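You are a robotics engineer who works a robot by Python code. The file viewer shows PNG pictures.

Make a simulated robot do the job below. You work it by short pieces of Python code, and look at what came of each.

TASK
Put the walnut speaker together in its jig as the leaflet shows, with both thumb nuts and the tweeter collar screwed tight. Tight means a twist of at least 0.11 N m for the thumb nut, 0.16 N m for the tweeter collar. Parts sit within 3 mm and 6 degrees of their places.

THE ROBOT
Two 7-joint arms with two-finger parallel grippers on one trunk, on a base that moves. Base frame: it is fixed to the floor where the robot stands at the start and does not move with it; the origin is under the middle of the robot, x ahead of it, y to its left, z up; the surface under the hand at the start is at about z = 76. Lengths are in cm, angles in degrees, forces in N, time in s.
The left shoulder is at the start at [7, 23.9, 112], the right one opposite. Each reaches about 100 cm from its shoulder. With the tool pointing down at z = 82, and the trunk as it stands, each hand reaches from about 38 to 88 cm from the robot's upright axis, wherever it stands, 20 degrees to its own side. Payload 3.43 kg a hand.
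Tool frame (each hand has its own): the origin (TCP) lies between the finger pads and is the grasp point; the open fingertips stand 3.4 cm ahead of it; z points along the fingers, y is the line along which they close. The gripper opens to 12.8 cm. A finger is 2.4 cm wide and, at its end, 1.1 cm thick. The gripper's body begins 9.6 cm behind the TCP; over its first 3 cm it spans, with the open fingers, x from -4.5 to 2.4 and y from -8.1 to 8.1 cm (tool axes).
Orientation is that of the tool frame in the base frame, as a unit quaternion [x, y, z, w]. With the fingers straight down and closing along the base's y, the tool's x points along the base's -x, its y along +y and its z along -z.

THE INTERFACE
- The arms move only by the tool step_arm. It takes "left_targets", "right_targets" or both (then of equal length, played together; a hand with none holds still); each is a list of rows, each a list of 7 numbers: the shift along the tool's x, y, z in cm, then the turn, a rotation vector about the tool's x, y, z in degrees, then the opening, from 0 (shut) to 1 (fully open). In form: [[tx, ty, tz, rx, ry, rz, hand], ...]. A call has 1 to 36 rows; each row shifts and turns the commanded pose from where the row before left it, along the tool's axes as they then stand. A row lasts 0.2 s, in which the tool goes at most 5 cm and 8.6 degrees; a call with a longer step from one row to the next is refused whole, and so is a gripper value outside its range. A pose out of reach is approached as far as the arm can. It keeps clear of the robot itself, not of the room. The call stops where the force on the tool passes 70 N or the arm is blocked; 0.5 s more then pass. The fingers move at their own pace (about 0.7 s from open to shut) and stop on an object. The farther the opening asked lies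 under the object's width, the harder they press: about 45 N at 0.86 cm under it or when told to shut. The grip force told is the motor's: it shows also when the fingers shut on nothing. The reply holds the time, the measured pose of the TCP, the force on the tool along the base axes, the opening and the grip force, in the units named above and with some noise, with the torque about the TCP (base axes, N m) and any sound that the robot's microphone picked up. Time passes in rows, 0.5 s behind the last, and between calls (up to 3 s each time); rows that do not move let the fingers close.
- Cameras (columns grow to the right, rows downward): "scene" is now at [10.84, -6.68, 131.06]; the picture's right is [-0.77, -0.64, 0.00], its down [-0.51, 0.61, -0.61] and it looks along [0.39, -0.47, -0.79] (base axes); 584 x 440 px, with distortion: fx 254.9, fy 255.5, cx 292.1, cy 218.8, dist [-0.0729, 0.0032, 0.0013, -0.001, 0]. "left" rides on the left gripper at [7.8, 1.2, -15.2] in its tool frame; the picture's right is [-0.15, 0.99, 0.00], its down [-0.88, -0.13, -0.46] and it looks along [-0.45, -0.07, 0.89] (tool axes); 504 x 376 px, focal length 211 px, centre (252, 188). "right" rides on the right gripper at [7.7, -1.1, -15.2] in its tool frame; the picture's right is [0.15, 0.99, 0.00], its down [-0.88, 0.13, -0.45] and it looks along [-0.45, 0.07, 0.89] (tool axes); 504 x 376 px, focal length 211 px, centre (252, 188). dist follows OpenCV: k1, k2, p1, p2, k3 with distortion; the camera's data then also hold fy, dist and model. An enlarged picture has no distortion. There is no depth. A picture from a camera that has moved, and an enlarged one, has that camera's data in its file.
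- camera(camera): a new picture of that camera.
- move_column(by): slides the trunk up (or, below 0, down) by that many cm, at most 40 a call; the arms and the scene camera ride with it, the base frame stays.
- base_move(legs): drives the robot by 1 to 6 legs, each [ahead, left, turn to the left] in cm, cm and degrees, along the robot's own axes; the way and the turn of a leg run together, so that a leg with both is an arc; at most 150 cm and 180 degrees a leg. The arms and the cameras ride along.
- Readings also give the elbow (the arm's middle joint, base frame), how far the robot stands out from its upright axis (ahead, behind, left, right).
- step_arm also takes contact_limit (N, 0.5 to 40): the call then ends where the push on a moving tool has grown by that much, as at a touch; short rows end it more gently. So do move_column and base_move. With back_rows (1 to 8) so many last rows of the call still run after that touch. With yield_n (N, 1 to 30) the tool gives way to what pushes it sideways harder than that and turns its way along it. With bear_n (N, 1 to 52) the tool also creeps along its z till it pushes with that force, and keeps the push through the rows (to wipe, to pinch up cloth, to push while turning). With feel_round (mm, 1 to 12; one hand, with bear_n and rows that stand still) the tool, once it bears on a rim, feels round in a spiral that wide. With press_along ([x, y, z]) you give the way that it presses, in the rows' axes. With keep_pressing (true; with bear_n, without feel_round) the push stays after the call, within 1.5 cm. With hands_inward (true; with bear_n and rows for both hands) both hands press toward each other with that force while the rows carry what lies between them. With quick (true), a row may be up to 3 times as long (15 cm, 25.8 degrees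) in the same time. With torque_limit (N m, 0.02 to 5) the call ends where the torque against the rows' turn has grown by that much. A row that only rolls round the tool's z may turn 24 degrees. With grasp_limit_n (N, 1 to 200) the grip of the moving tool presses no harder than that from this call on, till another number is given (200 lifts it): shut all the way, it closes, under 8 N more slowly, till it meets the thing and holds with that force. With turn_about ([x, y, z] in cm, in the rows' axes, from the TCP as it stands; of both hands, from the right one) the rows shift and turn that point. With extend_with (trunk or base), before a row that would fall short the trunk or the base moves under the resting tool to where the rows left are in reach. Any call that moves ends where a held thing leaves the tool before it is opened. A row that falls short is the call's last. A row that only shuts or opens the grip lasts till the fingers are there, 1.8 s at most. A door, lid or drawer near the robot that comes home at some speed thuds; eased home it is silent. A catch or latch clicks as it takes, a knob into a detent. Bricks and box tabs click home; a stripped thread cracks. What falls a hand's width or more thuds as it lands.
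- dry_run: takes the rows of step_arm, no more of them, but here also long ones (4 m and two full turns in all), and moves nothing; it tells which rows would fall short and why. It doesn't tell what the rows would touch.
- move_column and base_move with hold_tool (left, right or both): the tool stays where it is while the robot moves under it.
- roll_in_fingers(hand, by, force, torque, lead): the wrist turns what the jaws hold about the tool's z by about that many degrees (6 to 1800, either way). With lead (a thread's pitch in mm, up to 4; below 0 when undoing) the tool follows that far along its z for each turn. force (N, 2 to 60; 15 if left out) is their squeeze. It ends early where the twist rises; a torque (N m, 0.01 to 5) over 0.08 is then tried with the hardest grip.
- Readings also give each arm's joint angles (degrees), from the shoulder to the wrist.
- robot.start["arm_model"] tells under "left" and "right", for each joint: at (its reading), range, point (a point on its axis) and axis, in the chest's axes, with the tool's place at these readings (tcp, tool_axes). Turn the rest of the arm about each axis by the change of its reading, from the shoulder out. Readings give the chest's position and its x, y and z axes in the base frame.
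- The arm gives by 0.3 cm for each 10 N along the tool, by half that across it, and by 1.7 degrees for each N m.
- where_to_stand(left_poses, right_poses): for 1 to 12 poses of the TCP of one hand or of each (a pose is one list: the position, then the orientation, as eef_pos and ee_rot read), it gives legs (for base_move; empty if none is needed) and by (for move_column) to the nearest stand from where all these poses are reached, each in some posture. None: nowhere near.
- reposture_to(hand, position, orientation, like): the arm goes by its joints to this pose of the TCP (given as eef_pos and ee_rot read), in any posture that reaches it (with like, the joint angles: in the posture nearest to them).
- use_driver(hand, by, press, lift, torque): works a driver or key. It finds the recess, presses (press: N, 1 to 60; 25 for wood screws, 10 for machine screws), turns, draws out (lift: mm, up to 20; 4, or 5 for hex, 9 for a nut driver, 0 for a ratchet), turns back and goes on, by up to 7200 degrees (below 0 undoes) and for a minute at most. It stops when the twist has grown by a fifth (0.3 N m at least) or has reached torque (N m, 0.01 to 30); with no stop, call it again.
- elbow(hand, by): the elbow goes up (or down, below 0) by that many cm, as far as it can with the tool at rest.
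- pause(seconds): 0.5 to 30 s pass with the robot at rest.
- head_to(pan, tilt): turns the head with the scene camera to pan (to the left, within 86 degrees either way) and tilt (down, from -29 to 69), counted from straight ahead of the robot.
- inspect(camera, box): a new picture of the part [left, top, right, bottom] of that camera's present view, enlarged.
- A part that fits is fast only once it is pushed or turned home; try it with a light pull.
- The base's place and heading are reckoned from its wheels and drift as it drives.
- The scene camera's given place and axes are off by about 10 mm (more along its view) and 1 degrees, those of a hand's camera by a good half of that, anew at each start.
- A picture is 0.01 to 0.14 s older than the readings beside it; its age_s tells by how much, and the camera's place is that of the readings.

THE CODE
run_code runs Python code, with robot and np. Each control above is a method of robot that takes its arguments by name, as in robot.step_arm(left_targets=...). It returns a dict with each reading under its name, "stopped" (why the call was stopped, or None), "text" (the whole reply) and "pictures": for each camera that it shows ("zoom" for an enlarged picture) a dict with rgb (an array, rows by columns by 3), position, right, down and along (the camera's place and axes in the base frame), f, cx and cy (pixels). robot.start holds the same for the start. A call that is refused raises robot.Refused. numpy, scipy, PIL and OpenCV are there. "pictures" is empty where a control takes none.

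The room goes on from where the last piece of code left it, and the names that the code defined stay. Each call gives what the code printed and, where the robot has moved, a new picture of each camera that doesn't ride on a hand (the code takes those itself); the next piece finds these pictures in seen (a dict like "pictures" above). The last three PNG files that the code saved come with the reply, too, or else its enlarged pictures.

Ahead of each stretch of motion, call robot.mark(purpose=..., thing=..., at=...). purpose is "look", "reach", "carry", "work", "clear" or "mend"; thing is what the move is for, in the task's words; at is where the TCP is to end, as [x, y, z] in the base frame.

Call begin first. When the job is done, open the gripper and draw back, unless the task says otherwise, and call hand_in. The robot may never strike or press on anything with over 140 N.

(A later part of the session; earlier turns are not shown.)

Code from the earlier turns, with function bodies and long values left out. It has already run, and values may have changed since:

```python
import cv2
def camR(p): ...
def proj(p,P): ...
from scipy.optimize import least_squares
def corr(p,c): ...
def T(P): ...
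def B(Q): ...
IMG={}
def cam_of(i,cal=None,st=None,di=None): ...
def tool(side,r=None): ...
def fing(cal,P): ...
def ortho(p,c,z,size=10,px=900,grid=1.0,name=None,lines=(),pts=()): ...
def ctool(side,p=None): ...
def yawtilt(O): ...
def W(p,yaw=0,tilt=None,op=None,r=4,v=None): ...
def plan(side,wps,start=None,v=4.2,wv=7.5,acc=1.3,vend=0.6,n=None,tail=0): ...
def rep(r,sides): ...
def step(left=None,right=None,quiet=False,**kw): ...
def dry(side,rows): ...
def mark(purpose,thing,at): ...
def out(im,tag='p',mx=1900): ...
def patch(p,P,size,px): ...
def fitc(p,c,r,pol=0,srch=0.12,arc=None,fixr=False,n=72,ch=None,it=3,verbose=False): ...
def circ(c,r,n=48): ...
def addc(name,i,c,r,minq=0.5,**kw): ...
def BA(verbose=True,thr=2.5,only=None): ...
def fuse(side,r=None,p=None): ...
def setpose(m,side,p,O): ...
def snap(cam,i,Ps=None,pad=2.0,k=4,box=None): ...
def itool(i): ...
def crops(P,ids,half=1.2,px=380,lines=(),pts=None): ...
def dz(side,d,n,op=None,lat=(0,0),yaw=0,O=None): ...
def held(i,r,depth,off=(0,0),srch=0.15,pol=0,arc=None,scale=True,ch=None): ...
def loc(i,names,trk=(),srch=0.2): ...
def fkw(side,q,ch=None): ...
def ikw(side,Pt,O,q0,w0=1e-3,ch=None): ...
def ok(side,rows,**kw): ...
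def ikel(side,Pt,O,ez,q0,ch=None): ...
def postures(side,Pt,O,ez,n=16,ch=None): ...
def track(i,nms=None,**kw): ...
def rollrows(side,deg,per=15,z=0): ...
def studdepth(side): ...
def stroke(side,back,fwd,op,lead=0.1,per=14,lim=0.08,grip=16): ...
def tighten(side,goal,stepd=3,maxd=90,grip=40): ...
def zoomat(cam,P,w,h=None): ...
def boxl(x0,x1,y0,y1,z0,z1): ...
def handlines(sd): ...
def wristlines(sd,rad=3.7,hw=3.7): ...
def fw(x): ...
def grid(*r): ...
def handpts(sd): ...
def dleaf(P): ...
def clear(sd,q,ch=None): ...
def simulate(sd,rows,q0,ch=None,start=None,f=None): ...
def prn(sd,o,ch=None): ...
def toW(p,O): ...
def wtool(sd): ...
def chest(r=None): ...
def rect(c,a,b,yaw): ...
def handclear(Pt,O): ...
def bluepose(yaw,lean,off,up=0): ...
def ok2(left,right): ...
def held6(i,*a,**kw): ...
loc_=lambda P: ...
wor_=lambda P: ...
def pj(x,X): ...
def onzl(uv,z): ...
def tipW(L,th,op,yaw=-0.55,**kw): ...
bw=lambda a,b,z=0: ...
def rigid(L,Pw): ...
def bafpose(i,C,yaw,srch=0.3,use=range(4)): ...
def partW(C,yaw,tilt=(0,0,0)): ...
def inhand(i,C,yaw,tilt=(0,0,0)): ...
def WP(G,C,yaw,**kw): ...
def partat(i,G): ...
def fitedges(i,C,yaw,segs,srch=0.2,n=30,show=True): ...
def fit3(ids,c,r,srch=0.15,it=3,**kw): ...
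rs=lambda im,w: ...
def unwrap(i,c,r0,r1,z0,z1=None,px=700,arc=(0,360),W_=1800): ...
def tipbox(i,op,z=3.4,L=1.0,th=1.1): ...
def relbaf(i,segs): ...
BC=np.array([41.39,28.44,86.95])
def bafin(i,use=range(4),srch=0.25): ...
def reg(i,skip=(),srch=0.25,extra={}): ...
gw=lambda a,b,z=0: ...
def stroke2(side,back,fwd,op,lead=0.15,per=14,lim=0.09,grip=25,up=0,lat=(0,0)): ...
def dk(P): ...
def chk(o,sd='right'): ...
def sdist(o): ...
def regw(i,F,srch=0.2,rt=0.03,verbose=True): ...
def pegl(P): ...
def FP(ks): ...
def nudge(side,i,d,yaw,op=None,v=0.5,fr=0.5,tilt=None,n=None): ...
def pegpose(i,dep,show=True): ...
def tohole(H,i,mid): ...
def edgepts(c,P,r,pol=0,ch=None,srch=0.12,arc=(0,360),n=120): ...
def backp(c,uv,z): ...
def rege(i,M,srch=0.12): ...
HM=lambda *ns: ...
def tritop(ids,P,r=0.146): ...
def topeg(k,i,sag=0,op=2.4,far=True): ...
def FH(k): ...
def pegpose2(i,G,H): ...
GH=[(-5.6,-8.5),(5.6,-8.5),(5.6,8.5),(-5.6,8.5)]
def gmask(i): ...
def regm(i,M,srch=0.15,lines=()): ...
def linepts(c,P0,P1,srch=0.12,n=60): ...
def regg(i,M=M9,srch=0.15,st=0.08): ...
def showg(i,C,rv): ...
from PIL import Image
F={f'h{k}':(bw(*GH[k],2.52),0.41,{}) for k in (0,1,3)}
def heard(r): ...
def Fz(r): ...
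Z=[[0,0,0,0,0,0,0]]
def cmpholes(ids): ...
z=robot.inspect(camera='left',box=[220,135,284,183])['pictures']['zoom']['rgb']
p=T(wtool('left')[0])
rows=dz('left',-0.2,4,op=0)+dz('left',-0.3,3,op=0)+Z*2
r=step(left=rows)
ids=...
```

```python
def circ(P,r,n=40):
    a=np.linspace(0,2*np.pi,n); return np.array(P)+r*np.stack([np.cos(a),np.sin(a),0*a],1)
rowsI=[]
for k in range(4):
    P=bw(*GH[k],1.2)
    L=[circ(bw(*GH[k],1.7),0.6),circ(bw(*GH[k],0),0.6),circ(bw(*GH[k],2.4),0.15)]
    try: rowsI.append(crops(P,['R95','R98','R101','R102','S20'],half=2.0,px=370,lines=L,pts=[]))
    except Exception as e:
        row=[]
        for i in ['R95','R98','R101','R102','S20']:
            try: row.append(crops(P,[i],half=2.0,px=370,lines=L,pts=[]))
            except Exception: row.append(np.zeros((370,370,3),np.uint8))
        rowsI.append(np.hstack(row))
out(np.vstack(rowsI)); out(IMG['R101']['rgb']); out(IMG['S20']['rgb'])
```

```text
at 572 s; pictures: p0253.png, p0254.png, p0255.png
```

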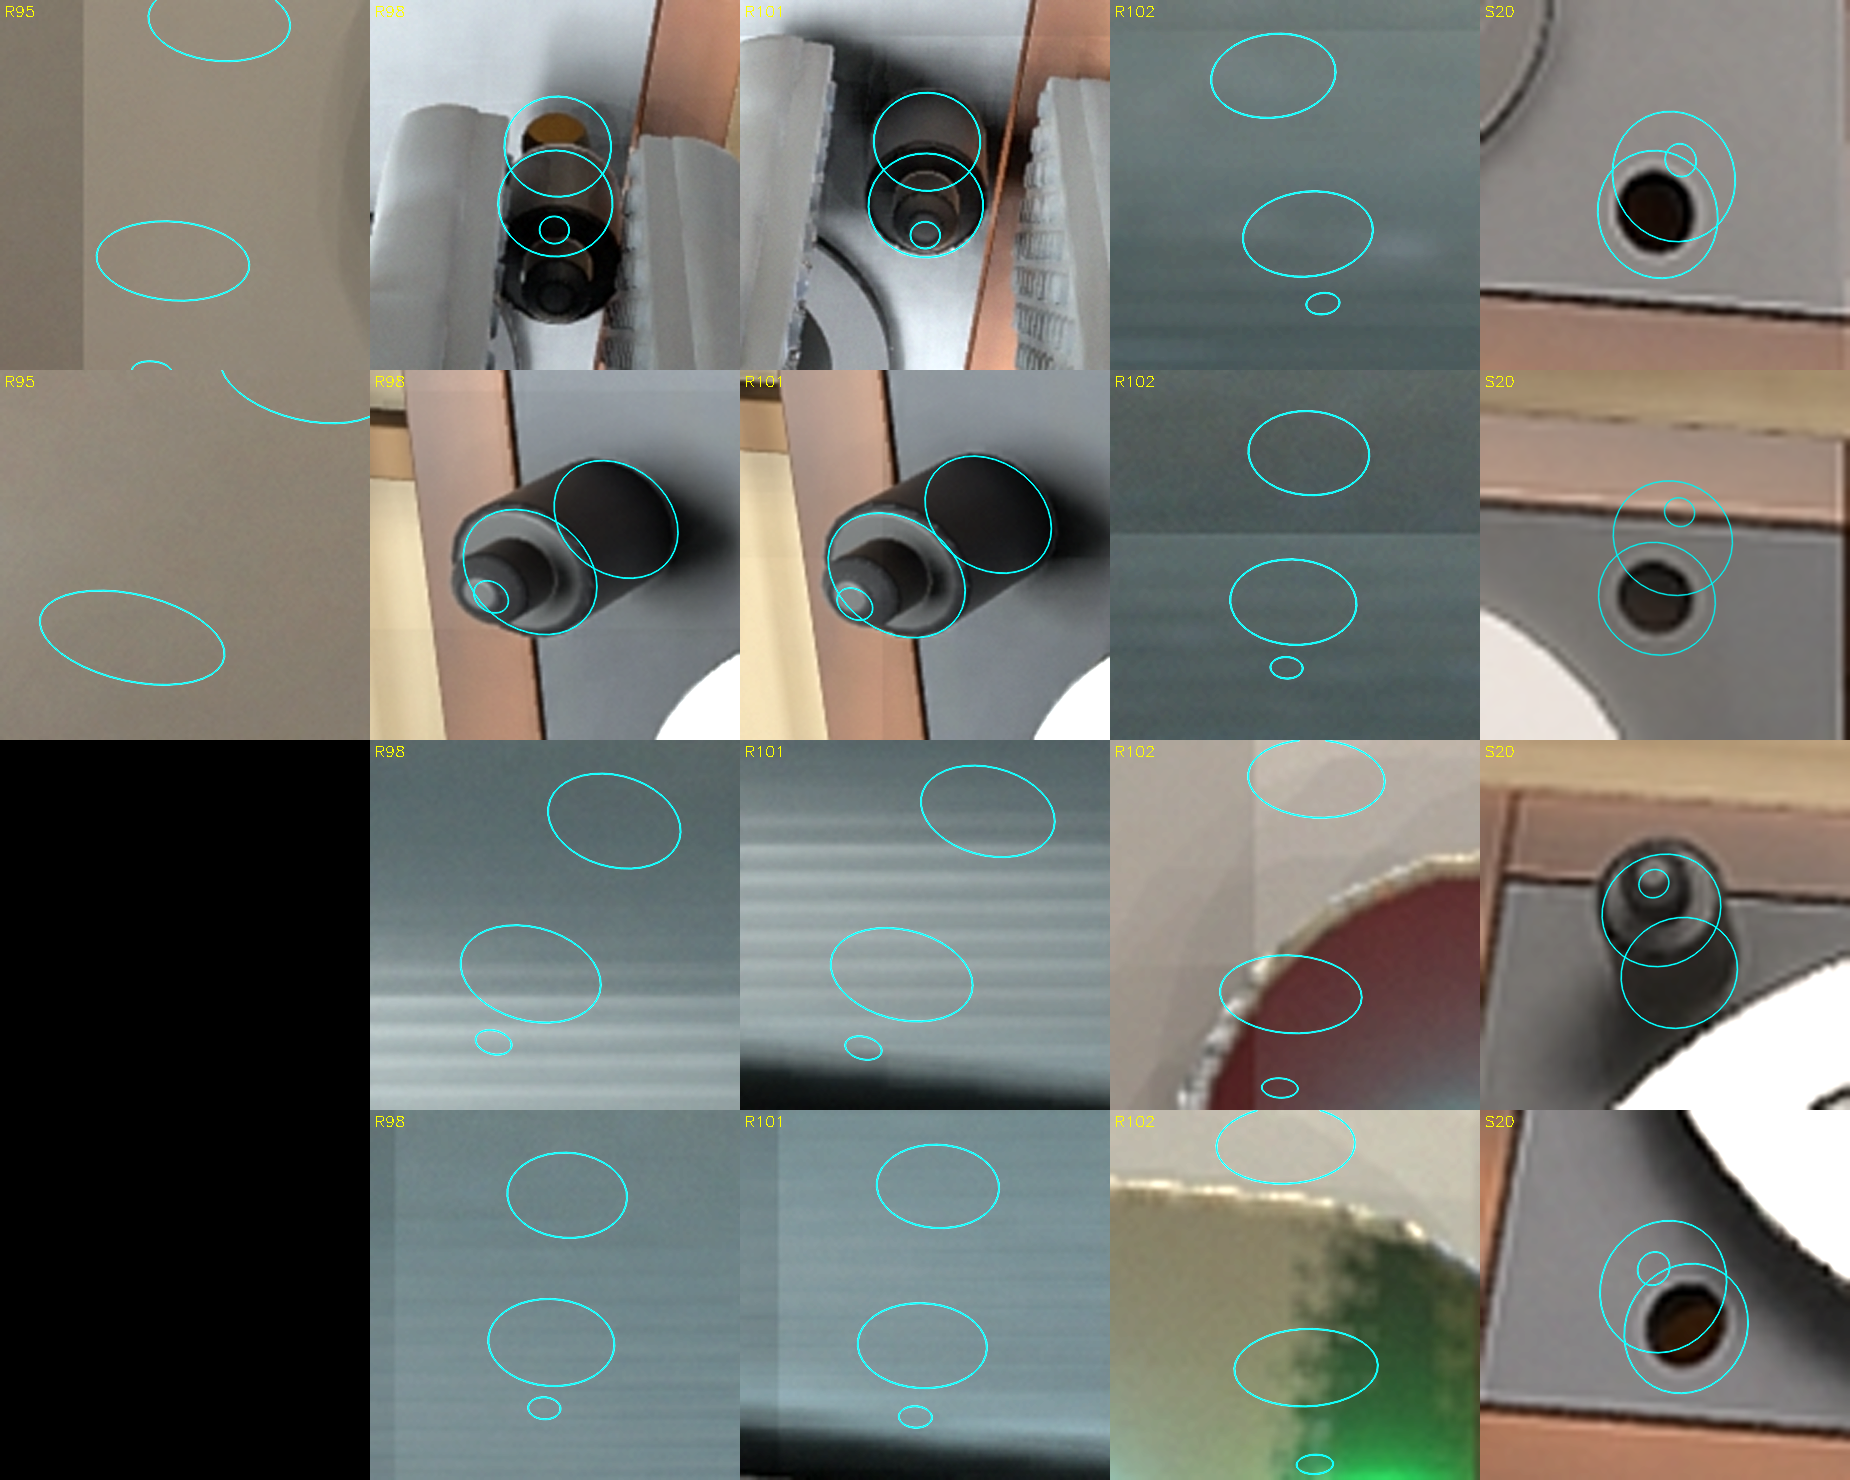

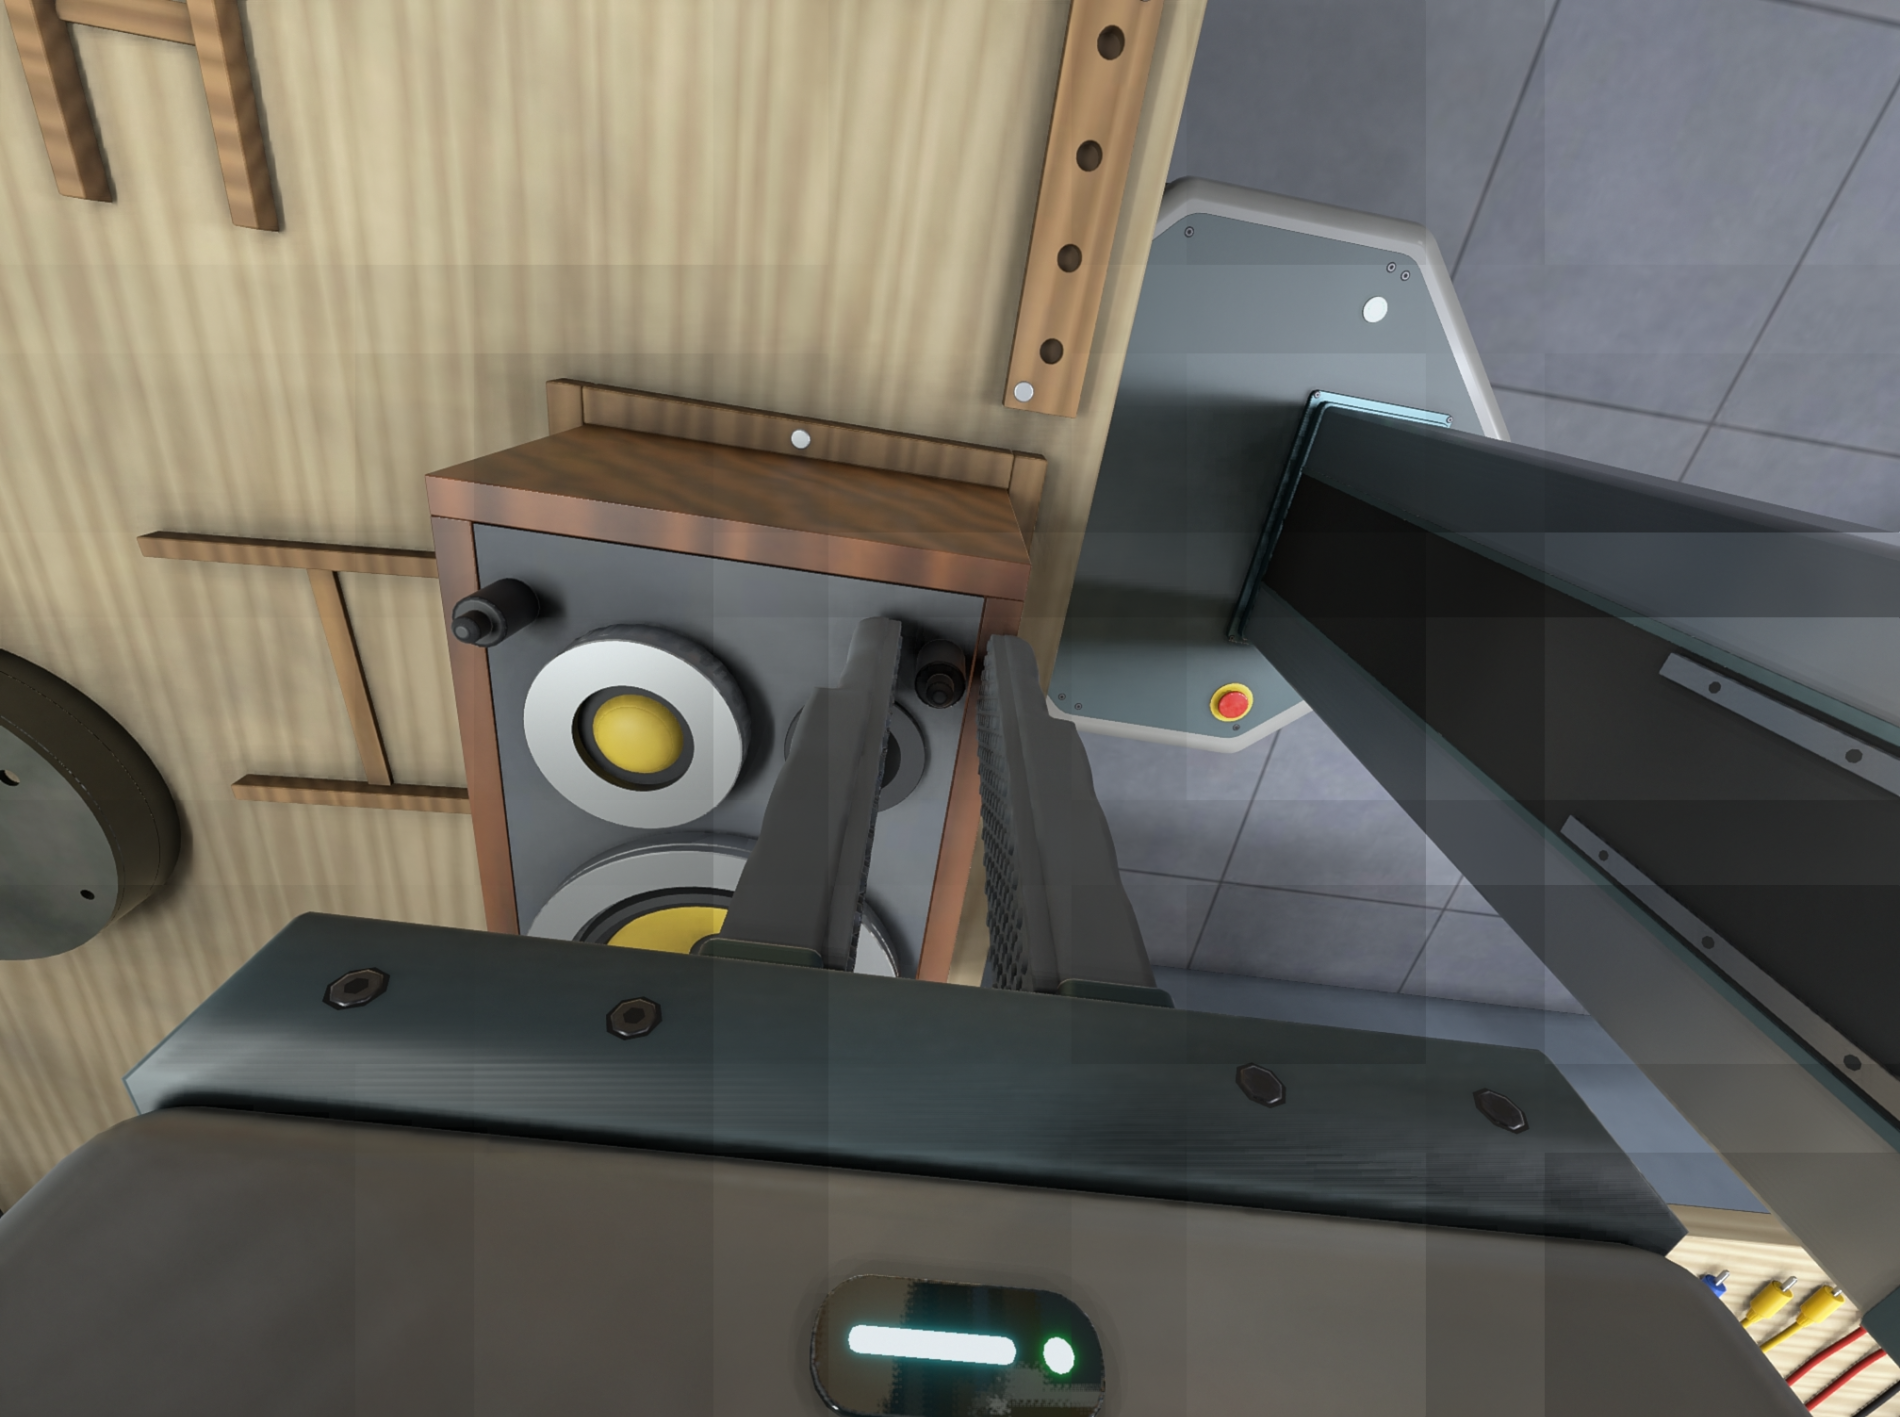

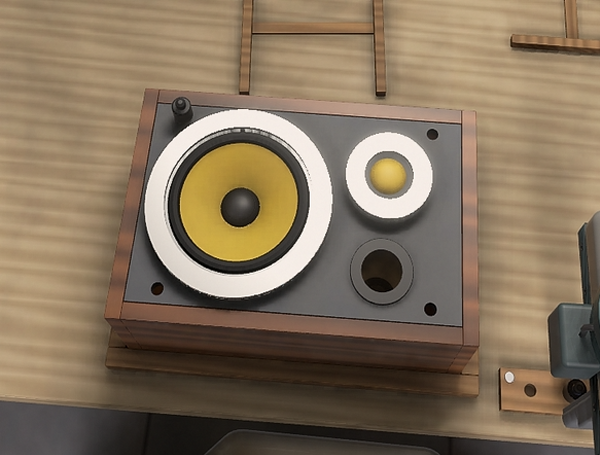

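```python
m=snap('left','L64'); regw('L64',F,rt=0.06)
ims=[]
for i in ['L58','L61','L63','L64']:
    ims.append(ortho(cam_of(i),bw(0,-2,0),BC[2],size=24,px=900,grid=0))
out(np.vstack([np.hstack(ims[:2]),np.hstack(ims[2:])]))
```

```text
L64 ['h0', 'h1', 'h3'] res px 0.2 d [ 0.08 -0.03 -0.12 -0.04 -0.06  0.22] tool [40.909 28.426 93.207] 89.27 [0.1  0.14]
at 572 s; pictures: p0256.png
```

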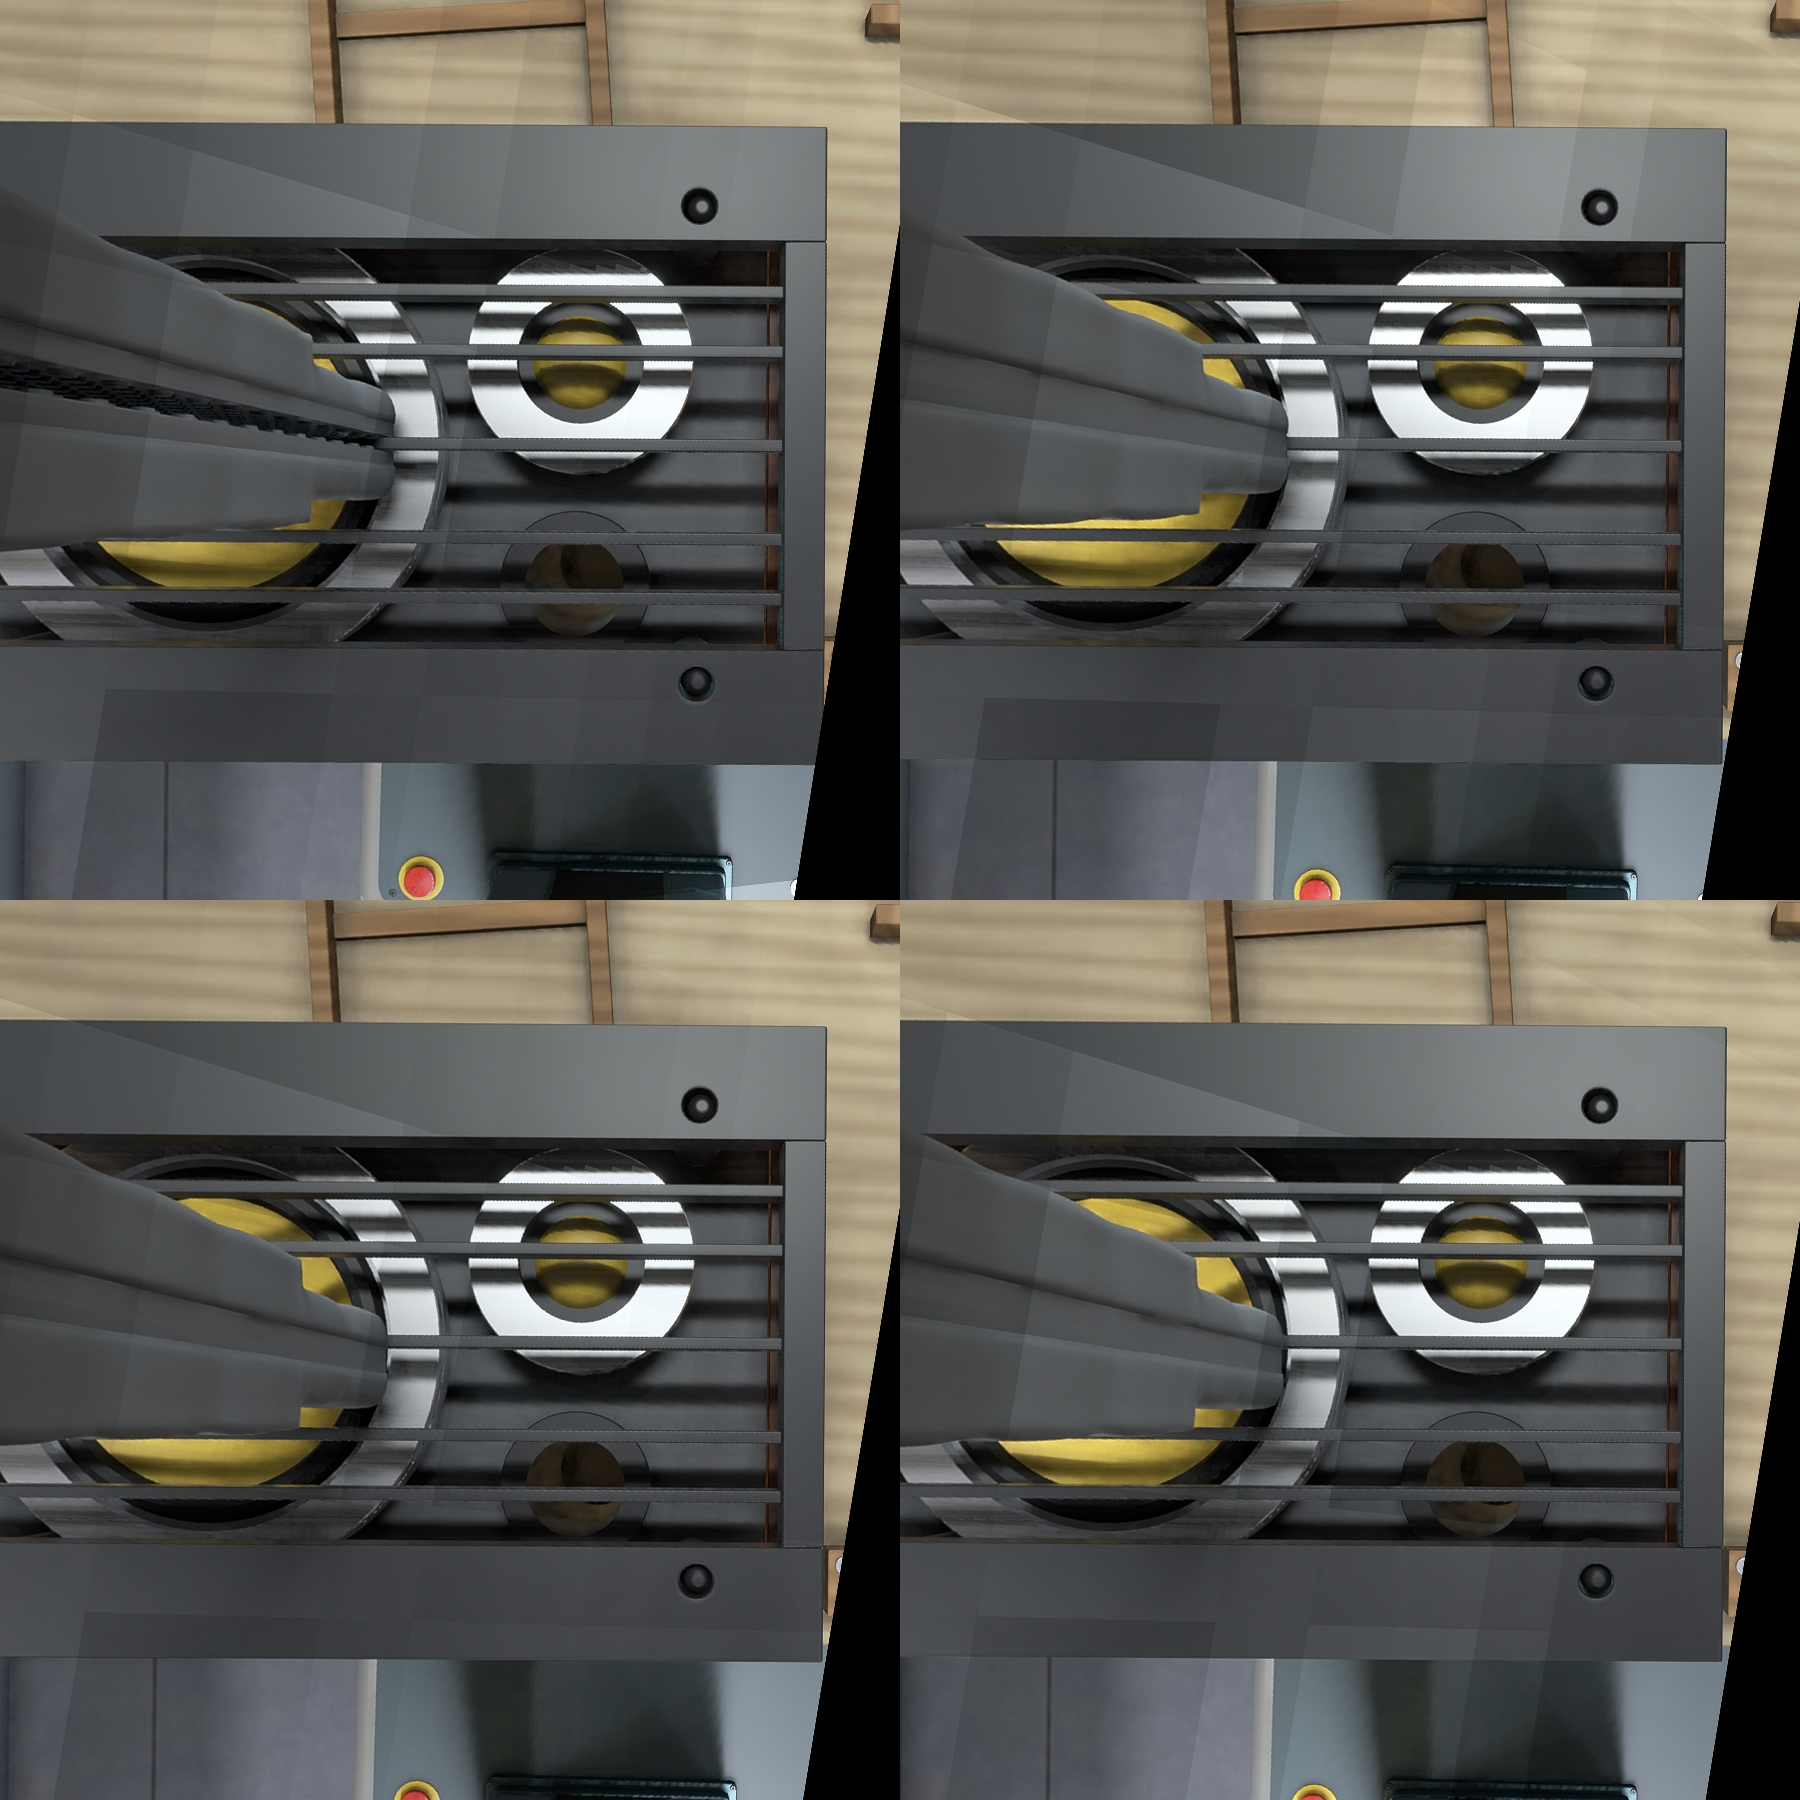

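```python
def back(c,uv,z):
    d=np.c_[(uv[:,0]-c['cx'])/c['f'],(uv[:,1]-c['cy'])/c['f'],np.ones(len(uv))]@camR(c).T
    t=(z-c['position'][2])/d[:,2]; return c['position']+d*t[:,None]
def hp(im):
    g=cv2.cvtColor(im,cv2.COLOR_RGB2GRAY).astype(np.float32); g=np.log(g+12); g=cv2.GaussianBlur(g,(0,0),1.0); g=g-cv2.GaussianBlur(g,(0,0),8)
    return np.clip(128+g*160,0,255).astype(np.uint8)
def tr(a,b,uv,z,win=31):
    ca,cb=cam_of(a),cam_of(b); X=back(ca,uv,z); g=proj(cb,X)
    p1,st,er=cv2.calcOpticalFlowPyrLK(hp(ca['rgb']),hp(cb['rgb']),(uv-0.5).astype(np.float32),(g-0.5).astype(np.float32),winSize=(win,win),maxLevel=1,flags=cv2.OPTFLOW_USE_INITIAL_FLOW,criteria=(3,50,0.001))
    return X,p1+0.5,st.ravel()>0
def cmp(a,b):
    ca=cam_of(a); H=hp(ca['rgb'])
    uv=cv2.goodFeaturesToTrack(H,900,0.01,14,blockSize=9).reshape(-1,2)+0.5
    Xt=np.array([T(x) for x in back(ca,uv,75.92+0.6)]); 
    Xg=np.array([T(x) for x in back(ca,uv,BC[2]+2.5)])-BC
    tab=(Xg[:,0]>7.9)&(uv[:,1]<1020)&(Xt[:,0]<80)
    X,p1,s=tr(a,b,uv[tab].astype(float),76.8); X=X[s];p1=p1[s]
    fn=lambda d:np.r_[(proj(corr(cam_of(b),d),X)-p1).ravel(),d*0.01]
    so=least_squares(fn,np.zeros(6),loss='cauchy',f_scale=0.3); cb=corr(cam_of(b),so.x)
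    print(a,b,'bench pts',len(X),'d',so.x.round(3),'med res',np.median(np.abs(so.fun)).round(2))
    res={}
    for n,(P,r0) in dict(h0=(bw(*GH[0],2.5),.41),h1=(bw(*GH[1],2.5),.43),h3=(bw(*GH[3],2.5),.41)).items():
        c1=fitc(ca,P,r0,srch=0.2)[0]; c2=fitc(cb,P,r0,srch=0.2)[0]; res[n]=(c2-c1).round(3)
    print(res)
    return cb
for a,b in [('L63','L64'),('L61','L64'),('L61','L63'),('L58','L61')]: cb=cmp(a,b)
```

```text
L63 L64 bench pts 74 d [-0.012 -0.036 -0.008 -0.056  0.021 -0.004] med res 0.11
{'h0': array([ 0.004, -0.02 ,  0.   ]), 'h1': array([ 0.   , -0.014,  0.   ]), 'h3': array([-0.   , -0.013,  0.   ])}
L61 L64 bench pts 72 d [-0.009  0.016  0.018  0.011  0.007  0.031] med res 0.12
{'h0': array([0.007, 0.02 , 0.   ]), 'h1': array([0.002, 0.016, 0.   ]), 'h3': array([0.015, 0.01 , 0.   ])}
L61 L63 bench pts 71 d [ 0.009  0.045  0.033  0.058 -0.029  0.031] med res 0.11
{'h0': array([0.003, 0.04 , 0.   ]), 'h1': array([-0.002,  0.03 ,  0.   ]), 'h3': array([0.015, 0.018, 0.   ])}
L58 L61 bench pts 75 d [-0.006 -0.14   0.033 -0.207  0.013 -0.102] med res 0.2
{'h0': array([ 0.014, -0.048,  0.   ]), 'h1': array([-0.029, -0.043,  0.   ]), 'h3': array([-0.005, -0.068,  0.   ])}
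at 572 s; pictures: none, as the robot has not moved
```

```python
p=T(wtool('left')[0])
mark('mend','grille',[p[0],p[1],92.85])
rows=dz('left',0.92,5,op=0)+Z*10
r=step(left=rows,contact_limit=20); print(heard(r),Fz(r),T(wtool('left')[0]))
m=snap('left','L65'); regw('L65',F,rt=0.06); cb=cmp('L64','L65')
out(cmpholes(['L63','L64','L65']))
```

```text
t 575.5 stopped: None ["left joints allow a turn about the tool's z of: [230.0, -160.0]", 'heard: snap'] chest z 135.74
  left [41.27 28.29 92.74] yaw 89.25 tilt [0.05 0.01] eef [41.26 28.42 92.83] F [-0.7  0.6 12.7] M [ 0.06 -0.03 -0.02] op 0.0 g 35.2 q [61, 21, -98, 131, -122, 95, 22] elb [ 51.  61. 115.]
['heard: snap'] 12.25 [40.93727085 28.40123235 92.78340558]
L65 ['h0', 'h1', 'h3'] res px 0.2 d [ 0.01  0.05 -0.08 -0.06 -0.06  0.14] tool [40.951 28.42  92.88 ] 89.22 [0.09 0.01]
L64 L65 bench pts 64 d [-0.006  0.025  0.007  0.061 -0.017  0.007] med res 0.11
{'h0': array([0.009, 0.005, 0.   ]), 'h1': array([0.013, 0.001, 0.   ]), 'h3': array([ 0.018, -0.004,  0.   ])}
at 576 s; pictures: scene, p0257.png
```

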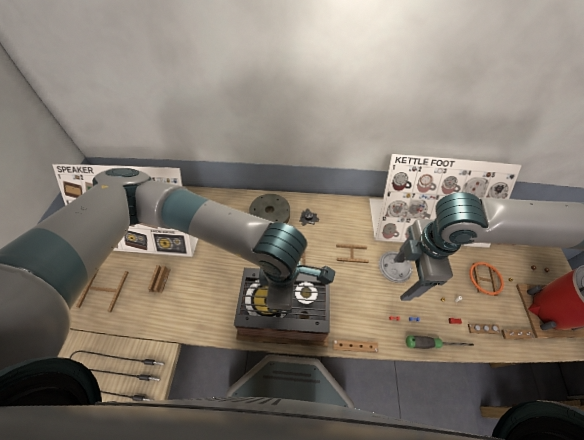

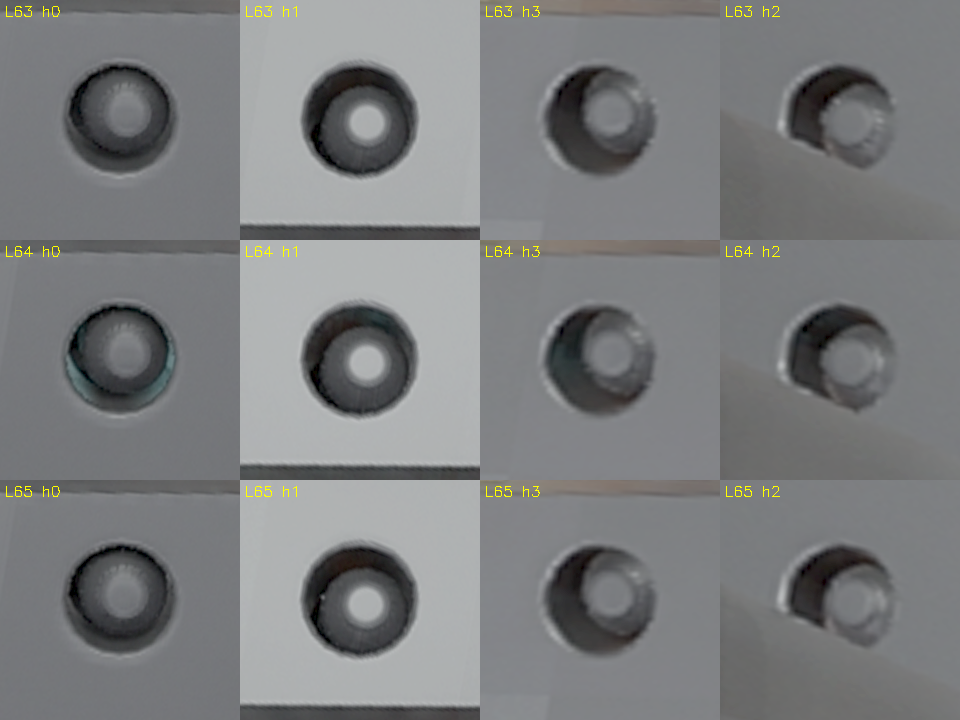

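```python
p=T(wtool('left')[0])
mark('clear','grille',[p[0],p[1],95.0])
rows=dz('left',-2.5,1,op=0)+Z*2
r=step(left=rows); print(heard(r),Fz(r),T(wtool('left')[0]))
```

```text
t 576.3 stopped: None ["left joints allow a turn about the tool's z of: [230.0, -160.0]", 'heard: pop'] chest z 135.72
  left [41.36 28.36 94.83] yaw 89.29 tilt [-0.01  0.1 ] eef [41.27 28.41 94.85] F [-0.3  0.9  0.1] M [-0.01  0.03  0.  ] op 0.0 g 35.2 q [62, 21, -96, 133, -120, 96, 23] elb [ 52.  60. 117.]
['heard: pop'] 0.31 [40.98501731 28.4376173  94.83828582]
at 576 s; pictures: scene
```

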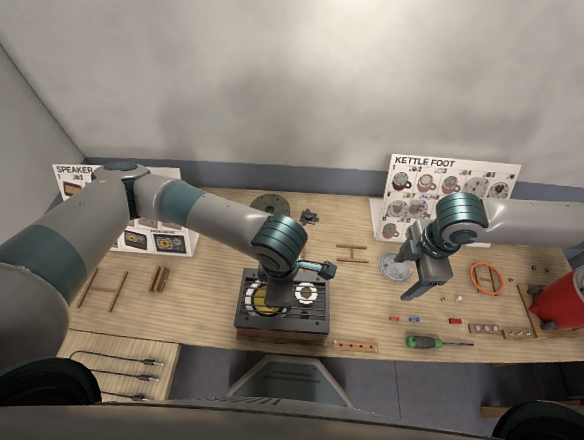

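```python
p=T(wtool('left')[0])
mark('mend','grille',[p[0],p[1],92.9])
rows=dz('left',1.5,3,op=0)+dz('left',0.25,4,op=0)+Z*2
r=step(left=rows,contact_limit=6); print(heard(r),Fz(r),T(wtool('left')[0]))
dep=1.75
while not heard(r) and not r['stopped'] and r['left_force'][2]<15 and dep<2.75:
    r=step(left=dz('left',0.075,4,op=0)+Z*2,quiet=True); dep+=0.075
    print(r['clock'],round(dep,3),r.get('left_mean force'),r['left_force'],T(wtool('left')[0]).round(3).tolist(),heard(r))
```

```text
t 578.2 stopped: None ["left joints allow a turn about the tool's z of: [230.0, -160.0]"] chest z 135.73
  left [41.29 28.49 93.11] yaw 89.18 tilt [0.09 0.14] eef [41.25 28.48 93.07] F [-0.1 -0.3  0.4] M [ 0.02 -0.    0.  ] op 0.0 g 34.5 q [61, 21, -97, 132, -122, 95, 22] elb [ 51.  61. 116.]
[] -0.18 [40.94214232 28.53032512 93.08991102]
579.5 1.825 [0.0, 0.21, 0.12] [-0.5, -0.7, -0.2] [41.082, 28.459, 93.1] []
580.8 1.9 [0.16, -0.09, 0.04] [-0.2, 0.3, 0.0] [41.001, 28.425, 92.939] []
582.1 1.975 [0.69, -0.2, 1.81] [0.4, 0.0, 2.0] [40.975, 28.45, 92.892] []
583.4 2.05 [0.34, -0.26, 4.59] [0.5, -0.4, 5.1] [40.972, 28.454, 92.887] ['heard: snap']
at 583 s; pictures: scene
```

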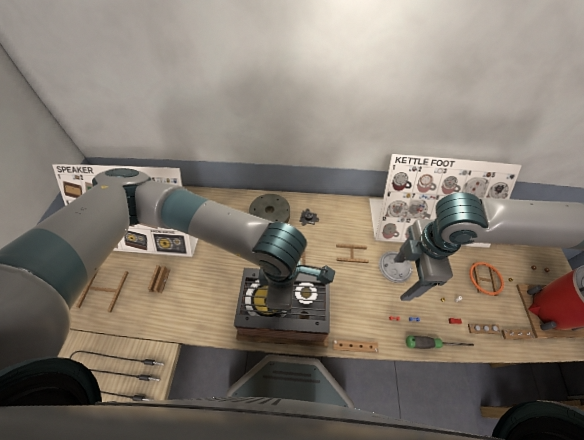

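```python
p=T(wtool('left')[0])
mark('clear','grille',[p[0],p[1],93.1])
for k in range(8):
    r=step(left=dz('left',-0.04,2,op=0)+Z*3,quiet=True); dep-=0.04
    print(r['clock'],round(dep,3),r.get('left_mean force'),r['left_force'],T(wtool('left')[0]).round(3).tolist(),heard(r))
    if heard(r) or (Fz(r)<0.25 and k>2): break
```

```text
584.5 2.01 [0.38, -0.66, 1.75] [0.6, -0.2, 3.0] [40.974, 28.456, 92.892] []
585.6 1.97 [-0.18, -0.36, 2.33] [-0.7, -0.7, 2.0] [40.972, 28.452, 92.892] []
586.7 1.93 [-0.28, -0.06, 0.33] [0.0, -0.9, -0.2] [41.035, 28.469, 92.936] []
587.8 1.89 [-0.11, -0.03, 0.24] [0.4, -0.7, 0.4] [41.018, 28.473, 92.94] []
at 588 s; pictures: scene
```

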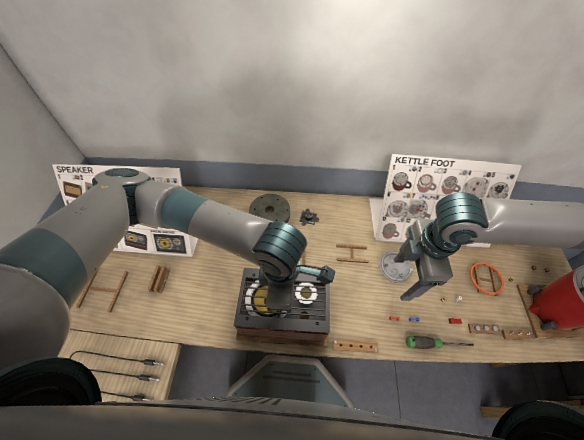

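```python
rows=dz('left',-0.15,3,op=0)+dz('left',-0.85,3,op=0)+Z*4
r=step(left=rows); print(heard(r),Fz(r),T(wtool('left')[0]))
```

```text
t 589.9 stopped: None ["left joints allow a turn about the tool's z of: [230.0, -160.0]"] chest z 135.73
  left [41.27 28.43 93.89] yaw 89.36 tilt [0.08 0.17] eef [41.31 28.59 93.88] F [ 0.1 -0.3  0.5] M [ 0.03  0.01 -0.01] op 0.0 g 34.2 q [62, 21, -96, 132, -121, 96, 22] elb [ 52.  61. 116.]
[] -0.05 [40.96591897 28.55794186 93.88338968]
at 590 s; pictures: scene
```

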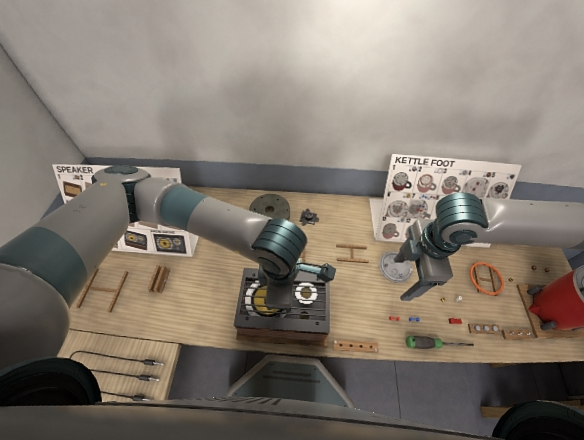

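```python
tg=[47.0,53.0,100.0]
mark('clear','grille',tg)
p=T(wtool('left')[0])
rows=plan('left',[W([p[0]+0.3,p[1]+1.0,98.0],yaw=89.4,op=3,r=3),W(tg,yaw=89.8,op=9.0)],start=wtool('left'),tail=2)
ok('left',rows)
r=step(left=rows); print(heard(r))
z=robot.inspect(camera='scene',box=[225,255,345,350]); print(heard(z))
out(cv2.resize(z['pictures']['zoom']['rgb'],None,fx=1.8,fy=1.8,interpolation=cv2.INTER_CUBIC))
m=snap('scene','S22',box=[30,140,584,375]); out(m['rgb'])
m=snap('left','L66'); out(m['rgb'],mx=1300)
```

```text
t 593.1 stopped: None ["left joints allow a turn about the tool's z of: [160.0, -190.0]"] chest z 135.89
  left [ 47.33  52.9  100.08] yaw 89.98 tilt [-0.06 -0.28] eef [ 47.38  52.85 100.17] F [ 0.1  0.3 -0.4] M [0.02 0.03 0.01] op 9.01 g 0.0 q [70, 62, -90, 139, -111, 85, -11] elb [ 38.  85. 128.]
[]
[]
at 593 s; pictures: scene, p0258.png, p0259.png, p0260.png
```

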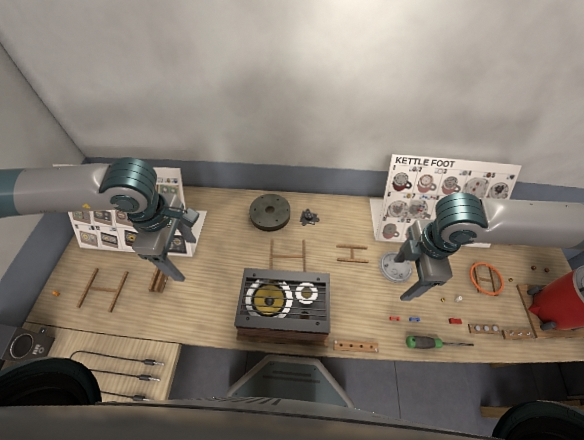

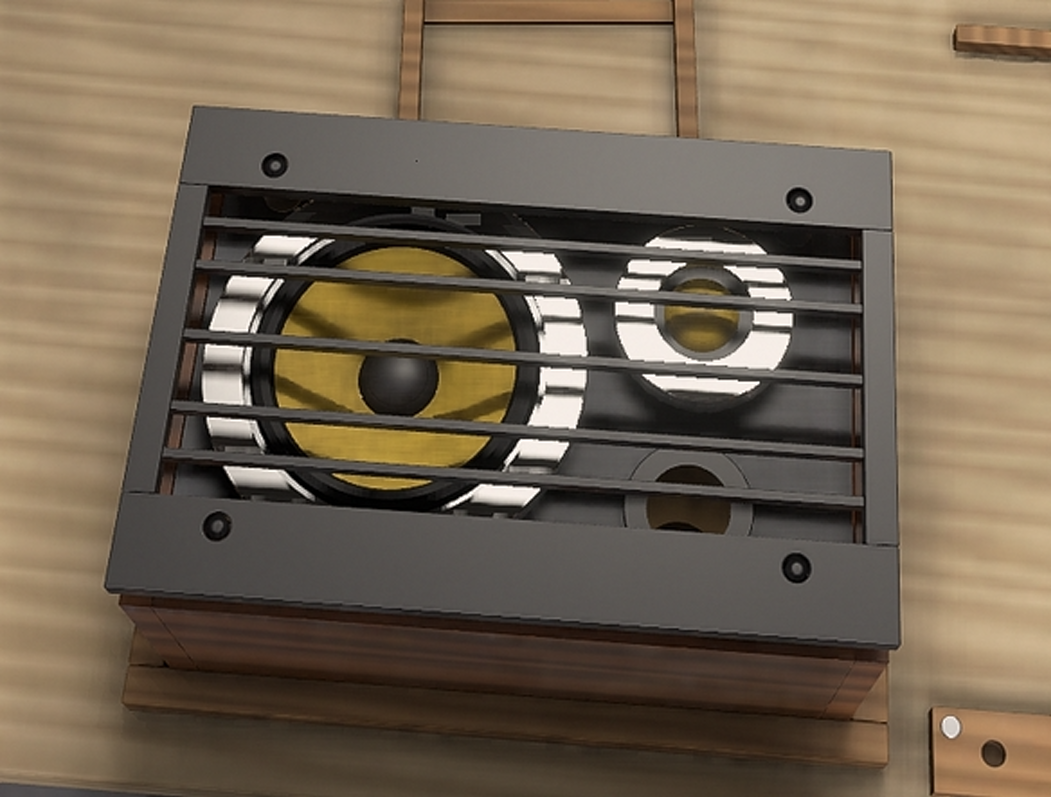

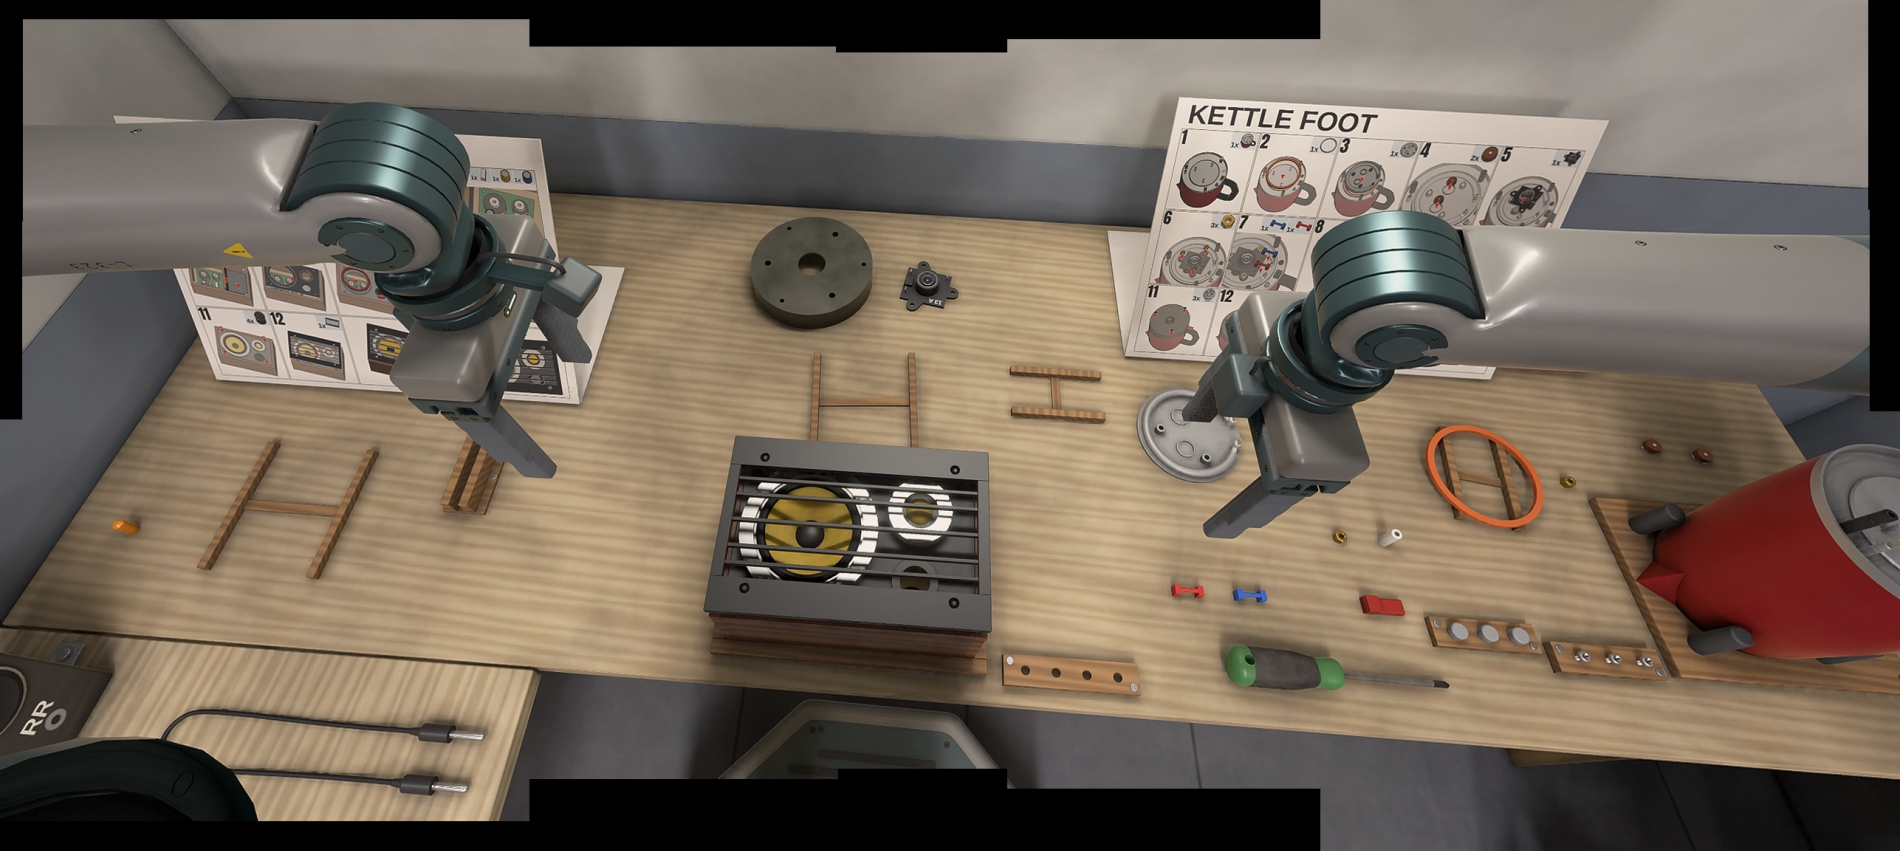

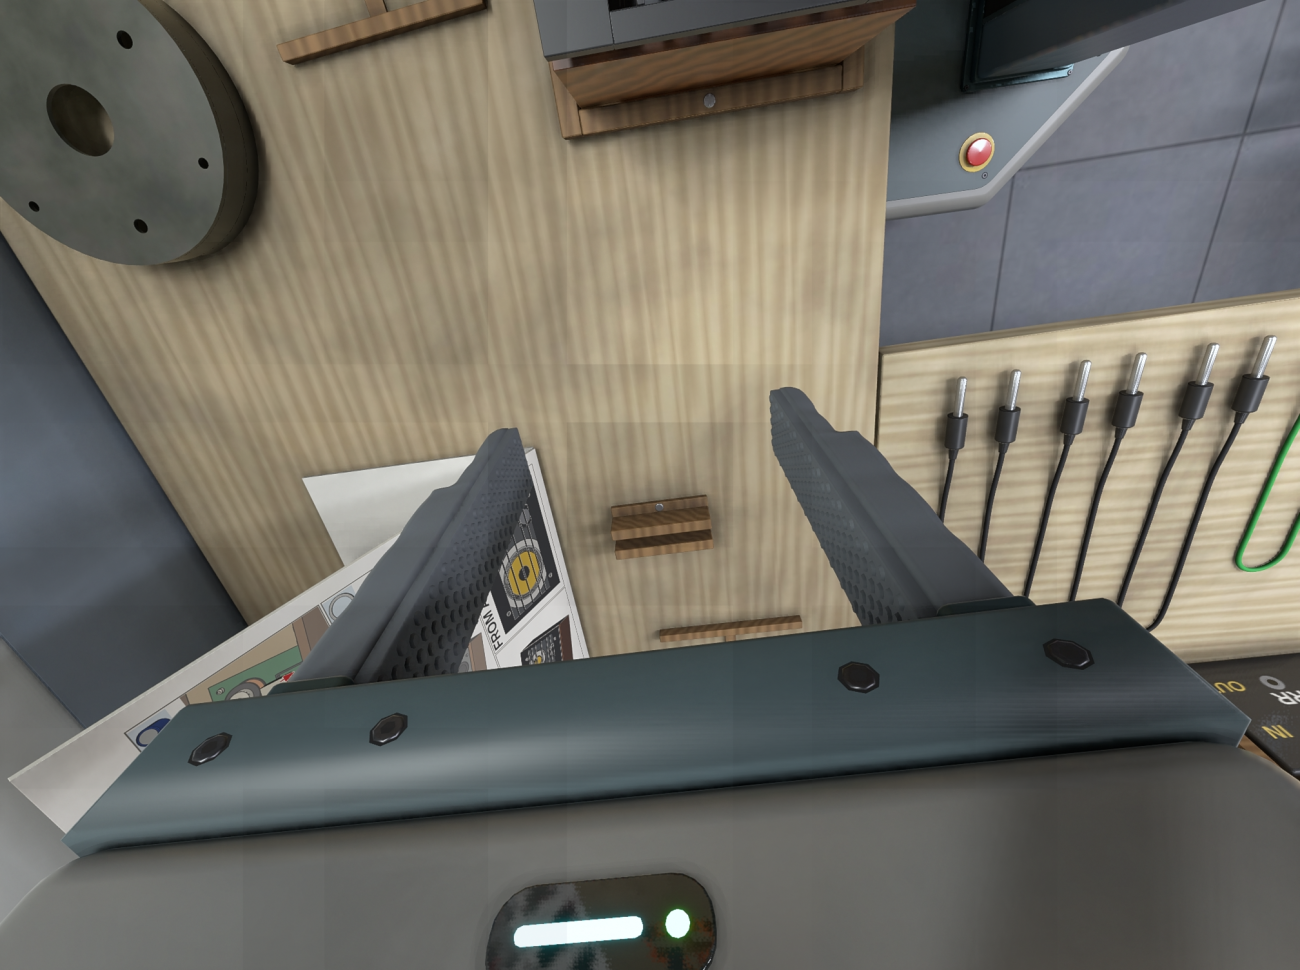

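```python
r=robot.pause(seconds=3); print(heard(r), r['clock'])
c=cam_of('S22'); H,Wd=c['rgb'].shape[:2]; s_=Wd/1900
P=T(back(c,np.array([[126*s_,527*s_]]),76.8)[0]); print(P)
row=[]
for i in IMG:
    cc=cam_of(i); uv=proj(cc,B(P))[0]; h,w=cc['rgb'].shape[:2]
    if 60<uv[0]<w-60 and 60<uv[1]<h-60:
        patch=cc['rgb'][int(uv[1])-50:int(uv[1])+50,int(uv[0])-50:int(uv[0])+50].astype(int)
        n=((patch[...,0]>150)&(patch[...,2]<60)&(patch[...,0]-patch[...,1]>50)).sum()
        if n>20: row.append(i)
print(row)
if row: out(crops(P,row[:3]+['S22'],half=4,px=300))
```

```text
[] 596.1
[ 40.58009629 102.16982596  76.8       ]
['S6', 'L29', 'S22']
at 596 s; pictures: scene, p0261.png
```

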